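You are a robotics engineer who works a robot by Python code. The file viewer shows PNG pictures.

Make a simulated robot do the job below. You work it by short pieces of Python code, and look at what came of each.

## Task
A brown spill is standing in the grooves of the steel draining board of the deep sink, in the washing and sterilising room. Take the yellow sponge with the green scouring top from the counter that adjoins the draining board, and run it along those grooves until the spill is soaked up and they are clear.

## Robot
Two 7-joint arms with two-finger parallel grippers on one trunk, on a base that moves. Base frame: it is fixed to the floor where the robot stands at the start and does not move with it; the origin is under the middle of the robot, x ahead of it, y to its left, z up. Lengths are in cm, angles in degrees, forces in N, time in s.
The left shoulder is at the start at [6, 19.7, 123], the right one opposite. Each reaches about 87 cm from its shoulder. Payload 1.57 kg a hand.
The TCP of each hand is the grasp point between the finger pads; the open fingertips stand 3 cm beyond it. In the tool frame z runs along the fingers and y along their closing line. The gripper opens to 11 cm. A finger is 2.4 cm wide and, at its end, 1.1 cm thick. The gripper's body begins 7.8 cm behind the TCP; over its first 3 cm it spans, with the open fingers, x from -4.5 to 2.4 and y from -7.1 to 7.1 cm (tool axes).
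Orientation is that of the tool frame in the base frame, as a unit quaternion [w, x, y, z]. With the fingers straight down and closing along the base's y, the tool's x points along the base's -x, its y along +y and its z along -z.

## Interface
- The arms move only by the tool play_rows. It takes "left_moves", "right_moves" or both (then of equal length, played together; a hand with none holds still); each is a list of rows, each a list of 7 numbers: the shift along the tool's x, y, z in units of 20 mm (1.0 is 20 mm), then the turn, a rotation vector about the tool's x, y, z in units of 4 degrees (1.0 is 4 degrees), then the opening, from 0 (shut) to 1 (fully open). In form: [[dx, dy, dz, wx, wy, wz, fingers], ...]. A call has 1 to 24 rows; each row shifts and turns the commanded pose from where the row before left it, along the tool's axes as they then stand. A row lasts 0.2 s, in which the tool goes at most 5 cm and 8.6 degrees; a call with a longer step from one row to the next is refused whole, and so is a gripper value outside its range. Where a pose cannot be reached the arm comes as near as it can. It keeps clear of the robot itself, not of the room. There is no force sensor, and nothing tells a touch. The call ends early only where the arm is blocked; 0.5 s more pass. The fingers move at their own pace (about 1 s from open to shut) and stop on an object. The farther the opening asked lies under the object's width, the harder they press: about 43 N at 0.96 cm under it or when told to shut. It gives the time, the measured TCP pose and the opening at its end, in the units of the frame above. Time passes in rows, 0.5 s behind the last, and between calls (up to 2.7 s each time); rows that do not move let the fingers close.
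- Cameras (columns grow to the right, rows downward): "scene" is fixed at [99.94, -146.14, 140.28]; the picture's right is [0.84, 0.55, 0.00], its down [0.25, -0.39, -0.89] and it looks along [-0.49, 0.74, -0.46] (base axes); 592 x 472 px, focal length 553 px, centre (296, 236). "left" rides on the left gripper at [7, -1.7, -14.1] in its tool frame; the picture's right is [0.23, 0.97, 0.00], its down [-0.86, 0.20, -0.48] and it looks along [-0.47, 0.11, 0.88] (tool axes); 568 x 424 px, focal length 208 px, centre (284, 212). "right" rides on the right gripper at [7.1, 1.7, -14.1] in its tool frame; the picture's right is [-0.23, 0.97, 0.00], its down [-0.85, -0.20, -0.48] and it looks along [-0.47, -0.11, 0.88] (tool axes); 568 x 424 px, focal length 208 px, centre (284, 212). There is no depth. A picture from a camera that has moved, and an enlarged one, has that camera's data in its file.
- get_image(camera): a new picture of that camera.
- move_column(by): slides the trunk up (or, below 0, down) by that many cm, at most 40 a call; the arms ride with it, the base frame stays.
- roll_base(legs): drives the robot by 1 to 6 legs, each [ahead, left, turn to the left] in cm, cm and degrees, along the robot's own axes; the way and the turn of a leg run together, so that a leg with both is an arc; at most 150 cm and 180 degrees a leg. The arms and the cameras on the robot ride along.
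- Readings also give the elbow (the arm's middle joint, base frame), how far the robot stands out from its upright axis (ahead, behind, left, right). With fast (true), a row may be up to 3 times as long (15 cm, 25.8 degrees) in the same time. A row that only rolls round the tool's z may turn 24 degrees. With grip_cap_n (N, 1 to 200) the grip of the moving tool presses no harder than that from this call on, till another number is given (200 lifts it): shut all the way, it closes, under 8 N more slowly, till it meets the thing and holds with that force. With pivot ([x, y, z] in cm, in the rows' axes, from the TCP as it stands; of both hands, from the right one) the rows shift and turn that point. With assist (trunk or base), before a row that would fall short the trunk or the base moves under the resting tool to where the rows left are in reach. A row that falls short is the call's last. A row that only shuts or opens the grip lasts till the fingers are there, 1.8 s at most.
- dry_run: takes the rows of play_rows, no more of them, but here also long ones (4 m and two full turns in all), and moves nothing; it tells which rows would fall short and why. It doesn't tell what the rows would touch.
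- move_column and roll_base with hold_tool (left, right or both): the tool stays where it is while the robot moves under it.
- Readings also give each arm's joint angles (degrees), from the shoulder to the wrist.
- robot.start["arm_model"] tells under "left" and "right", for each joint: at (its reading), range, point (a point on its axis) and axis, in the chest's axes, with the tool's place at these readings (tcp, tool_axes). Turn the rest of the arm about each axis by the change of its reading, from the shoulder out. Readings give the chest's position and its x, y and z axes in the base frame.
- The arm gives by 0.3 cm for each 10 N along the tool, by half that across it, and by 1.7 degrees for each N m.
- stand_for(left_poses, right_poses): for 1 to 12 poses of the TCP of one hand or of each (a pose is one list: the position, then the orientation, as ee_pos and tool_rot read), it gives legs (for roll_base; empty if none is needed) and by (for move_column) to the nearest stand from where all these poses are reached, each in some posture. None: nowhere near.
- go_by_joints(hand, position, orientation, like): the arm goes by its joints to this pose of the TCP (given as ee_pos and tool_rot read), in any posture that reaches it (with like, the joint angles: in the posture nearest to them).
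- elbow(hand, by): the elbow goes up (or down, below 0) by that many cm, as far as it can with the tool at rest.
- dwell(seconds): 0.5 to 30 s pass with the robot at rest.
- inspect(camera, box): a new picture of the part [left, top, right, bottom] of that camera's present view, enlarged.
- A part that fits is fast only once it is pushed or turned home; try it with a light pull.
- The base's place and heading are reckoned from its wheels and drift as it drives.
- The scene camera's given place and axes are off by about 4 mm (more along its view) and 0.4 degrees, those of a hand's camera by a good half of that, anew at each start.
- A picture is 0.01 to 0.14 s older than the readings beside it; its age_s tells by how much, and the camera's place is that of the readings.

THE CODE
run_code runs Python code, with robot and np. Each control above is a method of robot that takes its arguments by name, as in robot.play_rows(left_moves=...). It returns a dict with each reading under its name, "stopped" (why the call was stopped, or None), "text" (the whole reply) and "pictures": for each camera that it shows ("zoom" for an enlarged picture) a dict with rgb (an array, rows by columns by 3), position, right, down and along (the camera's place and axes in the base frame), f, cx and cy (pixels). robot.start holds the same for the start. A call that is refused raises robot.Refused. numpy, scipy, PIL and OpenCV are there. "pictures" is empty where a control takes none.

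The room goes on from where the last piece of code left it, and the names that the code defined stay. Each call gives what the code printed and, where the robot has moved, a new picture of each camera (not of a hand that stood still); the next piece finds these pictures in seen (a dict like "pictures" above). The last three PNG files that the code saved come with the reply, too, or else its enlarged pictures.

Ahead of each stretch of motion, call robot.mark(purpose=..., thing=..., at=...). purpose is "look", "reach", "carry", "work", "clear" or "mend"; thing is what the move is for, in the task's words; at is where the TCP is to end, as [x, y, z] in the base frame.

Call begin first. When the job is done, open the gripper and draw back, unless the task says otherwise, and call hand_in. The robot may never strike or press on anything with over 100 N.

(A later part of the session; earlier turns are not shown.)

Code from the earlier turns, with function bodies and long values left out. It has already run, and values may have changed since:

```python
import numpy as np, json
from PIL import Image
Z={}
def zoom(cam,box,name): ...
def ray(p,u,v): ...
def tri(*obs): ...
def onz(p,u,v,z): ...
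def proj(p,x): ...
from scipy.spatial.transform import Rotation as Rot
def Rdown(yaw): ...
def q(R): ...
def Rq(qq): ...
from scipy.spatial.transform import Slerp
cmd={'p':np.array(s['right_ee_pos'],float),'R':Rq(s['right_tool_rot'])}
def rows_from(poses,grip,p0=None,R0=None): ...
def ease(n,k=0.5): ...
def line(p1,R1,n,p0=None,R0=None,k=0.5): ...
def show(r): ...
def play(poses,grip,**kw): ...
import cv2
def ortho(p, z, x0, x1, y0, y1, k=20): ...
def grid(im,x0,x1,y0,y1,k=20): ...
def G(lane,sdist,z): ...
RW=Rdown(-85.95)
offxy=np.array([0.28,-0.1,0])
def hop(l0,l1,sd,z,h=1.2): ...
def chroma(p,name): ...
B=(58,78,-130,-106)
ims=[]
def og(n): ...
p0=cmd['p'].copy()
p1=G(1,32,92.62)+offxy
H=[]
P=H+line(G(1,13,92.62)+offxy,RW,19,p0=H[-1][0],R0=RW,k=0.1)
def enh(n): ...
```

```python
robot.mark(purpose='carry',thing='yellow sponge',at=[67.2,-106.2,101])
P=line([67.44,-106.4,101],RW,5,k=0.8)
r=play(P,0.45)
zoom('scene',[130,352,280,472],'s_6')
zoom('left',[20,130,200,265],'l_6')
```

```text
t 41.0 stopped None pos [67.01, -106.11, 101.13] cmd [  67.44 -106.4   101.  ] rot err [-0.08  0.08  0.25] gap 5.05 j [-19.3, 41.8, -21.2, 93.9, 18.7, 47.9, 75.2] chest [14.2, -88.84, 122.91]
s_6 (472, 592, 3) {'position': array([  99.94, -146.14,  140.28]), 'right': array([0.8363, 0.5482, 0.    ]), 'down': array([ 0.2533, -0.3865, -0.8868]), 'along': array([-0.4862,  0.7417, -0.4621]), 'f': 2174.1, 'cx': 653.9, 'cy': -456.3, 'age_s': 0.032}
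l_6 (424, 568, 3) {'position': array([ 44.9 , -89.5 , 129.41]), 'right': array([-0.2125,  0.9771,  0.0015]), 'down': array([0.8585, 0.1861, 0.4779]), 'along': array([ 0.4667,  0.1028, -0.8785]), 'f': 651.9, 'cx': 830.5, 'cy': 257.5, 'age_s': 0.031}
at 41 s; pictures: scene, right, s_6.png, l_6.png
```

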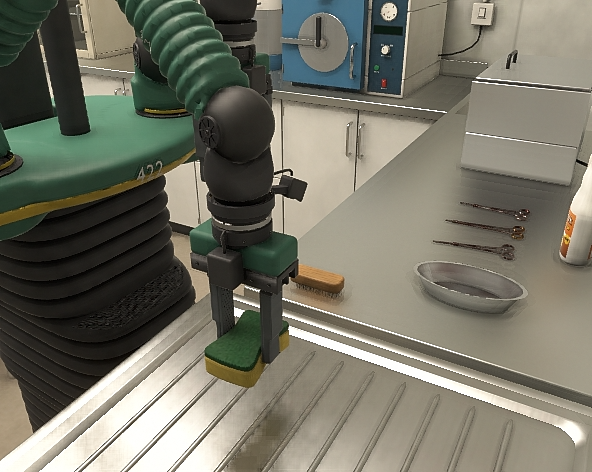

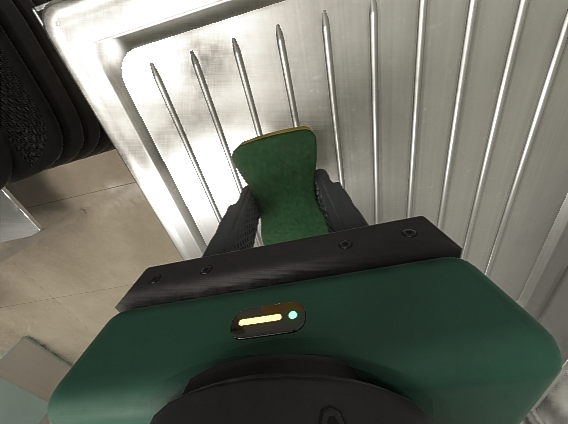

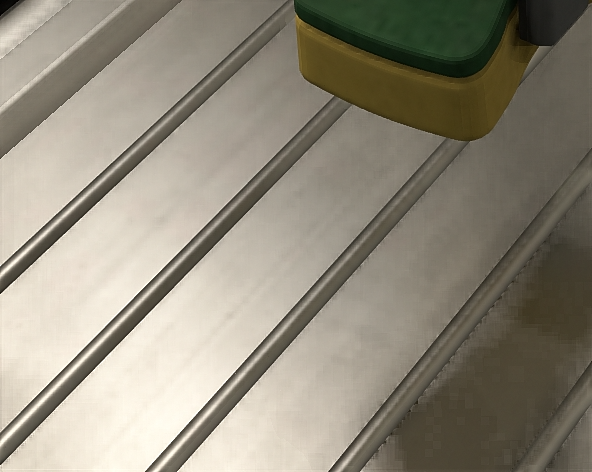

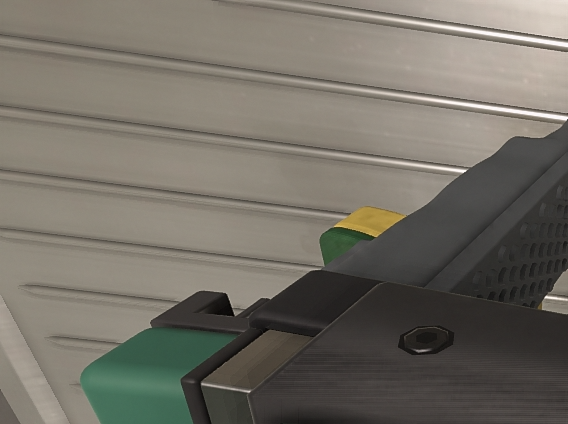

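```python
robot.mark(purpose='carry',thing='yellow sponge',at=[54.7,-22.0,101])
r=robot.roll_base(legs=[[-13.0,83.5,0]])
print(r['text'])
zoom('scene',[360,95,480,200],'s_back')
zoom('scene',[130,330,330,472],'s_7')
```

```text
time: 45.4
left_ee_pos: [39.21, -2.62, 114.97]
left_tool_rot: [-0.002, 0.007, 1.0, -0.001]
left_finger_gap: 11.01
left_joint angles: [-28.9, 9.6, 1.1, 112.6, -0.3, 57.8, 30.2]
left_elbow: [15.07, 11.38, 153.32]
right_ee_pos: [54.59, -21.02, 101.2]
right_tool_rot: [0.0, 0.681, 0.732, -0.004]
right_finger_gap: 5.05
right_joint angles: [-19.0, 42.0, -21.1, 93.8, 18.8, 47.9, 75.0]
right_elbow: [29.36, -17.43, 144.06]
trunk travel left (down, up): [-72.5, 26.5]
robot x, y, heading: [1.54, -4.0, -0.8]
stands out: [59.4, 29.7, 29.3, 29.3]
chest position: [1.51, -3.29, 122.88]
chest axes: [[0.9999, -0.0156, -0.002], [0.0156, 0.9999, -0.0038], [0.002, 0.0038, 1.0]]
s_back (472, 592, 3) {'position': array([  99.94, -146.14,  140.28]), 'right': array([0.8363, 0.5482, 0.    ]), 'down': array([ 0.2533, -0.3865, -0.8868]), 'along': array([-0.4862,  0.7417, -0.4621]), 'f': 2484.6, 'cx': -261.4, 'cy': 633.8, 'age_s': 0.018}
s_7 (472, 592, 3) {'position': array([  99.94, -146.14,  140.28]), 'right': array([0.8363, 0.5482, 0.    ]), 'down': array([ 0.2533, -0.3865, -0.8868]), 'along': array([-0.4862,  0.7417, -0.4621]), 'f': 1636.1, 'cx': 491.4, 'cy': -226.6, 'age_s': 0.018}
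at 45 s; pictures: scene, right, left, s_back.png, s_7.png
```

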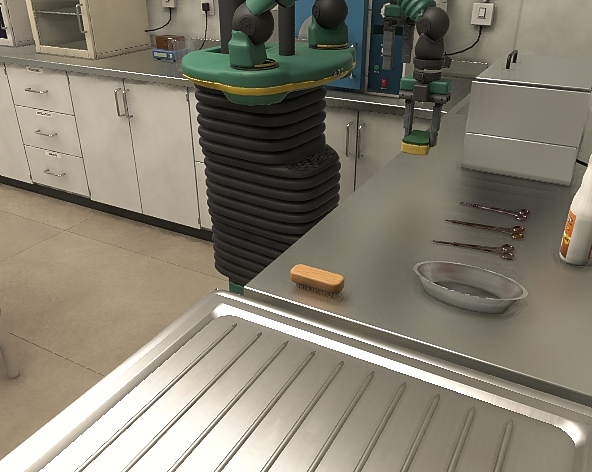

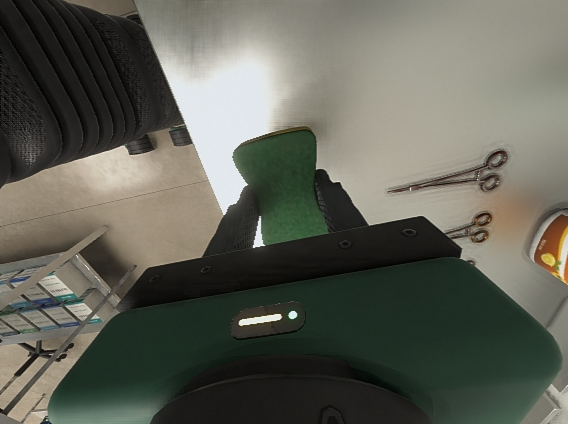

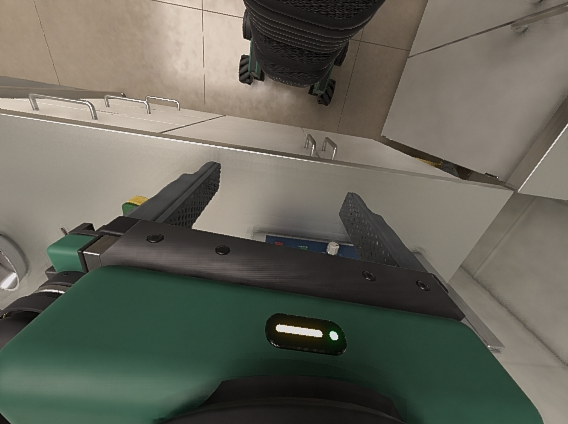

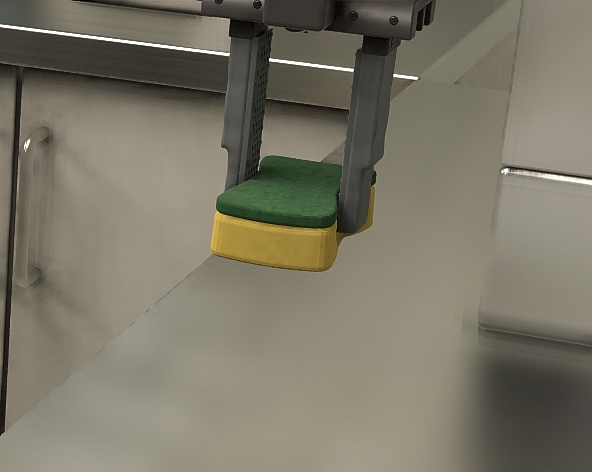

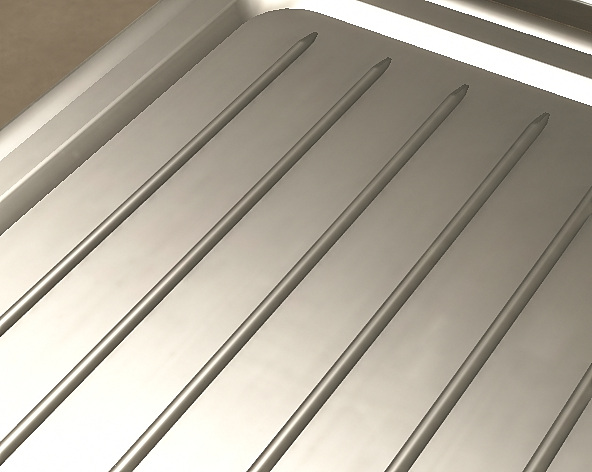

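```python
a=onz(Z['s_lift'],334,218,98.12); b=onz(Z['s_back'],352,233,98.2)
true=np.array([52.29,-19.2,101.12])+(b-a); print(a,b,true, 'odom-true',np.array(r['right_ee_pos'])-true)
print(onz(Z['s_lift'],196,238,97),onz(Z['s_back'],211,252,97.1),onz(Z['s_lift'],305,256,97),onz(Z['s_back'],323,271,97.1))
```

```text
[ 55.83 -20.11  98.12] [ 57.66 -22.24  98.2 ] [ 54.12 -21.33 101.2 ] odom-true [0.47 0.31 0.  ]
[ 49.68 -24.17  97.  ] [ 51.42 -26.16  97.1 ] [ 55.76 -23.75  97.  ] [ 57.56 -25.79  97.1 ]
at 45 s; pictures: none, as the robot has not moved
```

```python
cmd['p']=np.array(r['right_ee_pos'],float); cmd['R']=Rq(r['right_tool_rot'])
p0=cmd['p'].copy(); p1=np.array([55.1,-21.7,92.1])
sl=Slerp([0,1],Rot.concatenate([cmd['R'],Rdown(-96)]))
robot.mark(purpose='carry',thing='yellow sponge',at=[55.0,-21.7,92.1])
P=[]
for tz,tx in [(0.1,0.15),(0.33,0.5),(0.6,0.82),(0.8,0.97),(0.93,1),(1,1)]:
    P.append((np.array([p0[0]+(p1[0]-p0[0])*tx,p0[1]+(p1[1]-p0[1])*tx,p0[2]+(p1[2]-p0[2])*tz]),sl(tx)))
r=play(P,0.45)
if r['stopped'] is None and r['right_ee_pos'][2]<92.45:
    robot.mark(purpose='clear',thing='yellow sponge',at=[50,-25,108])
    r=play([P[-1]],0.9)
zoom('scene',[370,125,470,205],'s_put')
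```

```text
t 46.9 stopped None pos [54.91, -21.85, 92.0] cmd [ 55.1 -21.7  92.1] rot err [0.25 0.07 0.32] gap 5.05 j [-16.6, 53.8, -19.0, 91.6, 25.1, 38.9, 79.8] chest [1.49, -3.72, 122.94]
t 47.7 stopped None pos [54.86, -21.77, 91.92] cmd [ 55.1 -21.7  92.1] rot err [-0.08  0.09 -0.32] gap 9.87 j [-17.0, 54.0, -19.3, 91.7, 25.2, 38.5, 80.5] chest [1.52, -3.73, 122.93]
s_put (472, 592, 3) {'position': array([  99.94, -146.14,  140.28]), 'right': array([0.8363, 0.5482, 0.    ]), 'down': array([ 0.2533, -0.3865, -0.8868]), 'along': array([-0.4862,  0.7417, -0.4621]), 'f': 3261.1, 'cx': -435.6, 'cy': 654.9, 'age_s': 0.02}
at 48 s; pictures: scene, right, left, s_put.png
```

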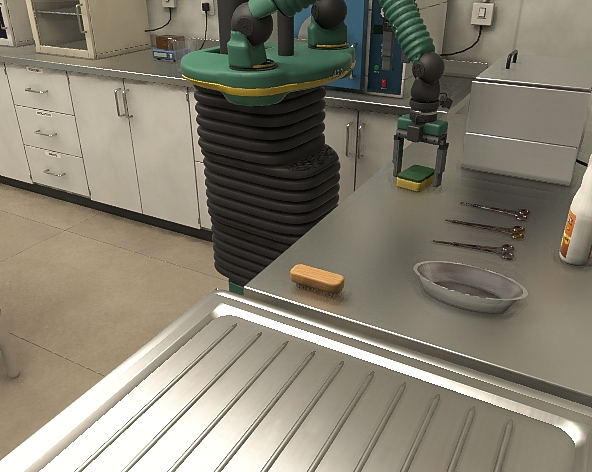

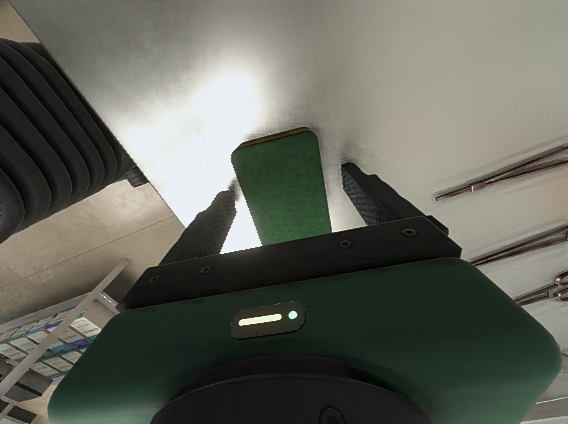

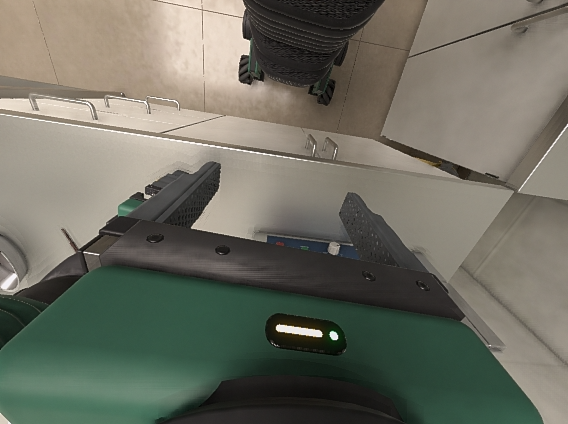

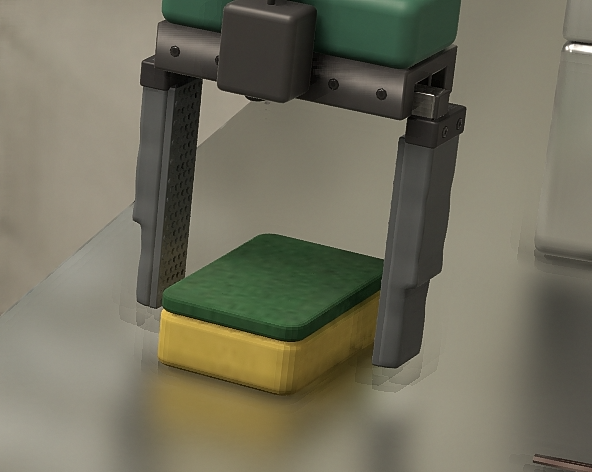

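```python
robot.mark(purpose='clear',thing='yellow sponge',at=[48,-28,109])
p0=cmd['p'].copy(); p1=np.array([48,-28,109.])
P=[]
for tz,tx in [(0.08,0),(0.25,0),(0.47,0.12),(0.68,0.38),(0.85,0.68),(0.96,0.9),(1,1)]:
    P.append((np.array([p0[0]+(p1[0]-p0[0])*tx,p0[1]+(p1[1]-p0[1])*tx,p0[2]+(p1[2]-p0[2])*tz]),cmd['R']))
r=play(P,[0.92,0.96,1,1,1,1,1])
zoom('scene',[378,145,458,209],'s_end')
zoom('scene',[130,372,270,472],'s_spill_end')
Image.fromarray(np.vstack([np.hstack([Z['s_sp']['rgb'],Z['s_end']['rgb']]),np.hstack([Z['s_spill']['rgb'],Z['s_spill_end']['rgb']])])).save('end.png')
```

```text
t 49.6 stopped None pos [47.92, -28.42, 108.91] cmd [ 48. -28. 109.] rot err [-0.01 -0.16 -0.24] gap 11.0 j [-18.3, 24.3, -29.0, 107.9, 14.9, 51.1, 77.4] chest [1.4, -4.0, 122.9]
s_end (472, 592, 3) {'position': array([  99.94, -146.14,  140.28]), 'right': array([0.8363, 0.5482, 0.    ]), 'down': array([ 0.2533, -0.3865, -0.8868]), 'along': array([-0.4862,  0.7417, -0.4621]), 'f': 4076.4, 'cx': -603.8, 'cy': 671.1, 'age_s': 0.034}
s_spill_end (472, 592, 3) {'position': array([  99.94, -146.14,  140.28]), 'right': array([0.8363, 0.5482, 0.    ]), 'down': array([ 0.2533, -0.3865, -0.8868]), 'along': array([-0.4862,  0.7417, -0.4621]), 'f': 2337.3, 'cx': 701.9, 'cy': -525.9, 'age_s': 0.034}
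at 50 s; pictures: scene, right, s_end.png, s_spill_end.png, end.png
```

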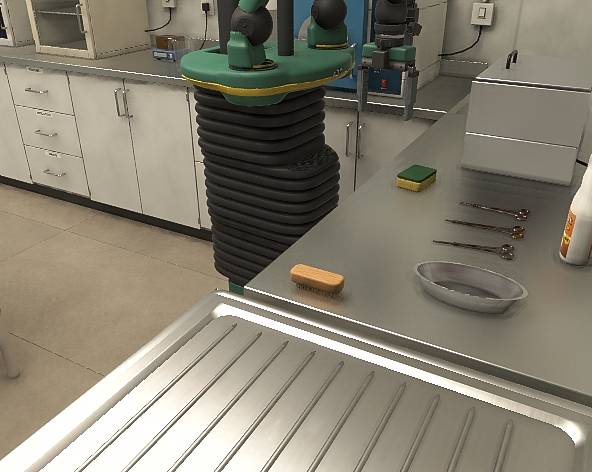

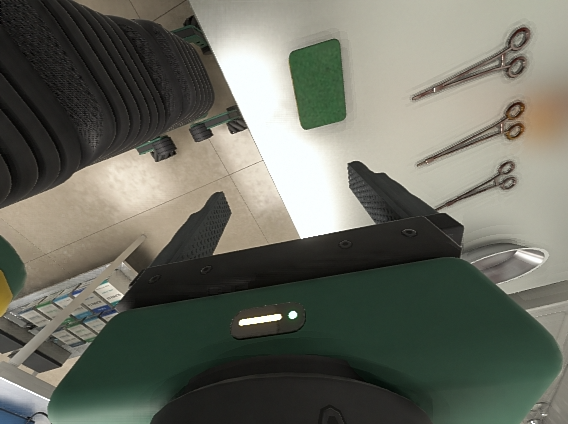

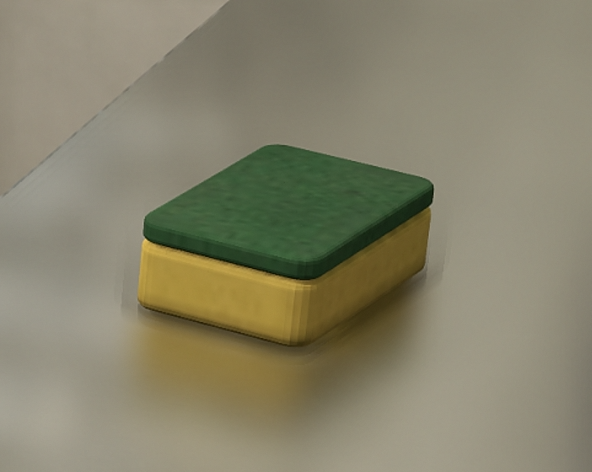

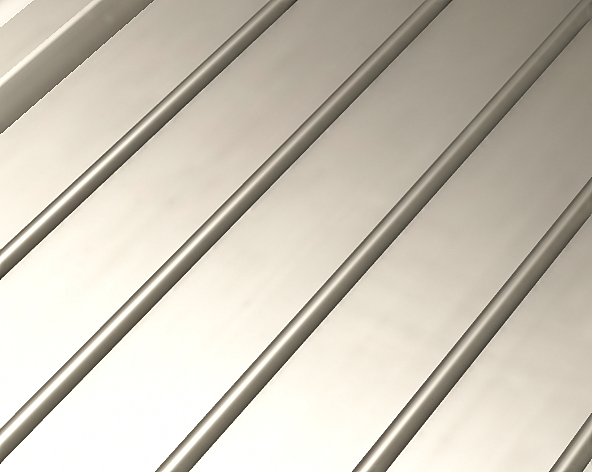

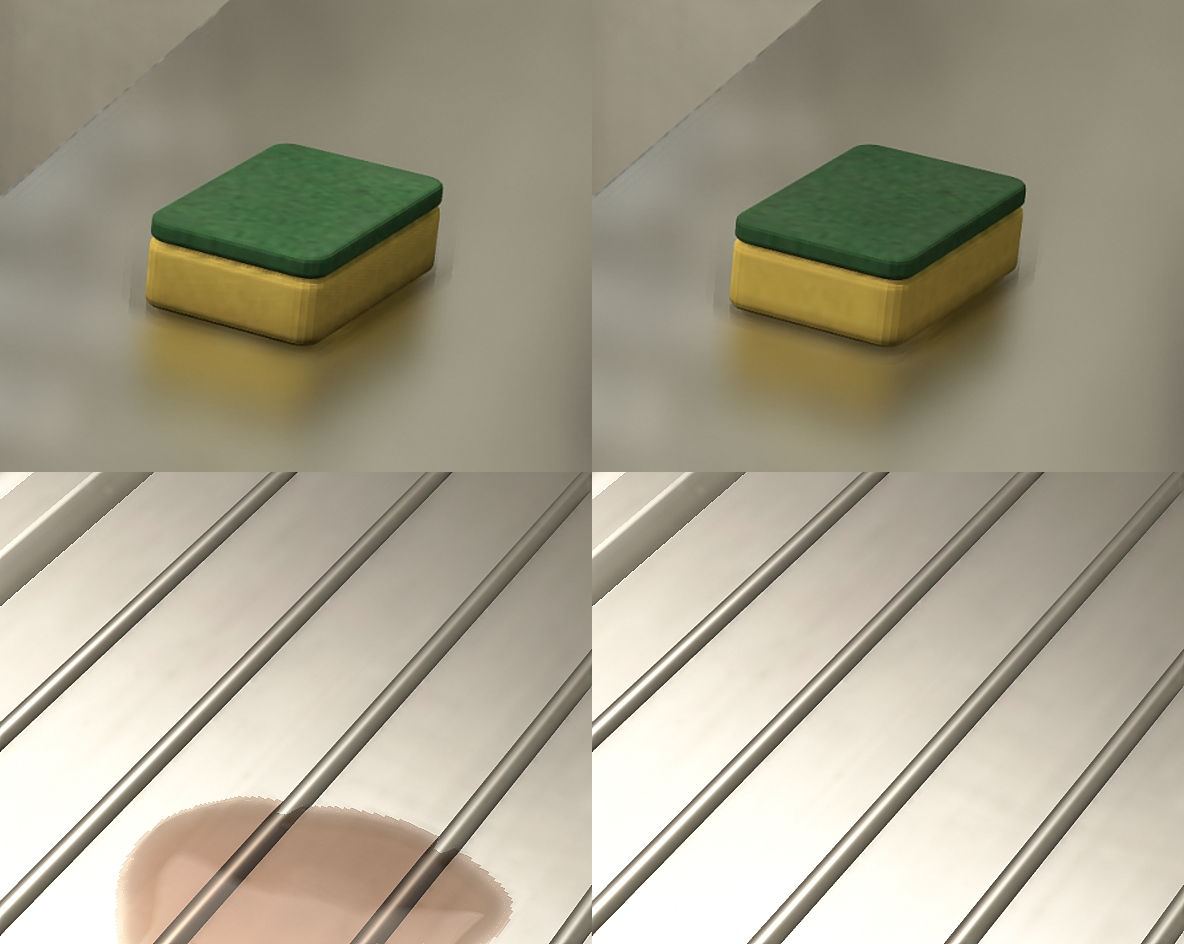

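Request:
hand_in()

```text
Handed in.
```

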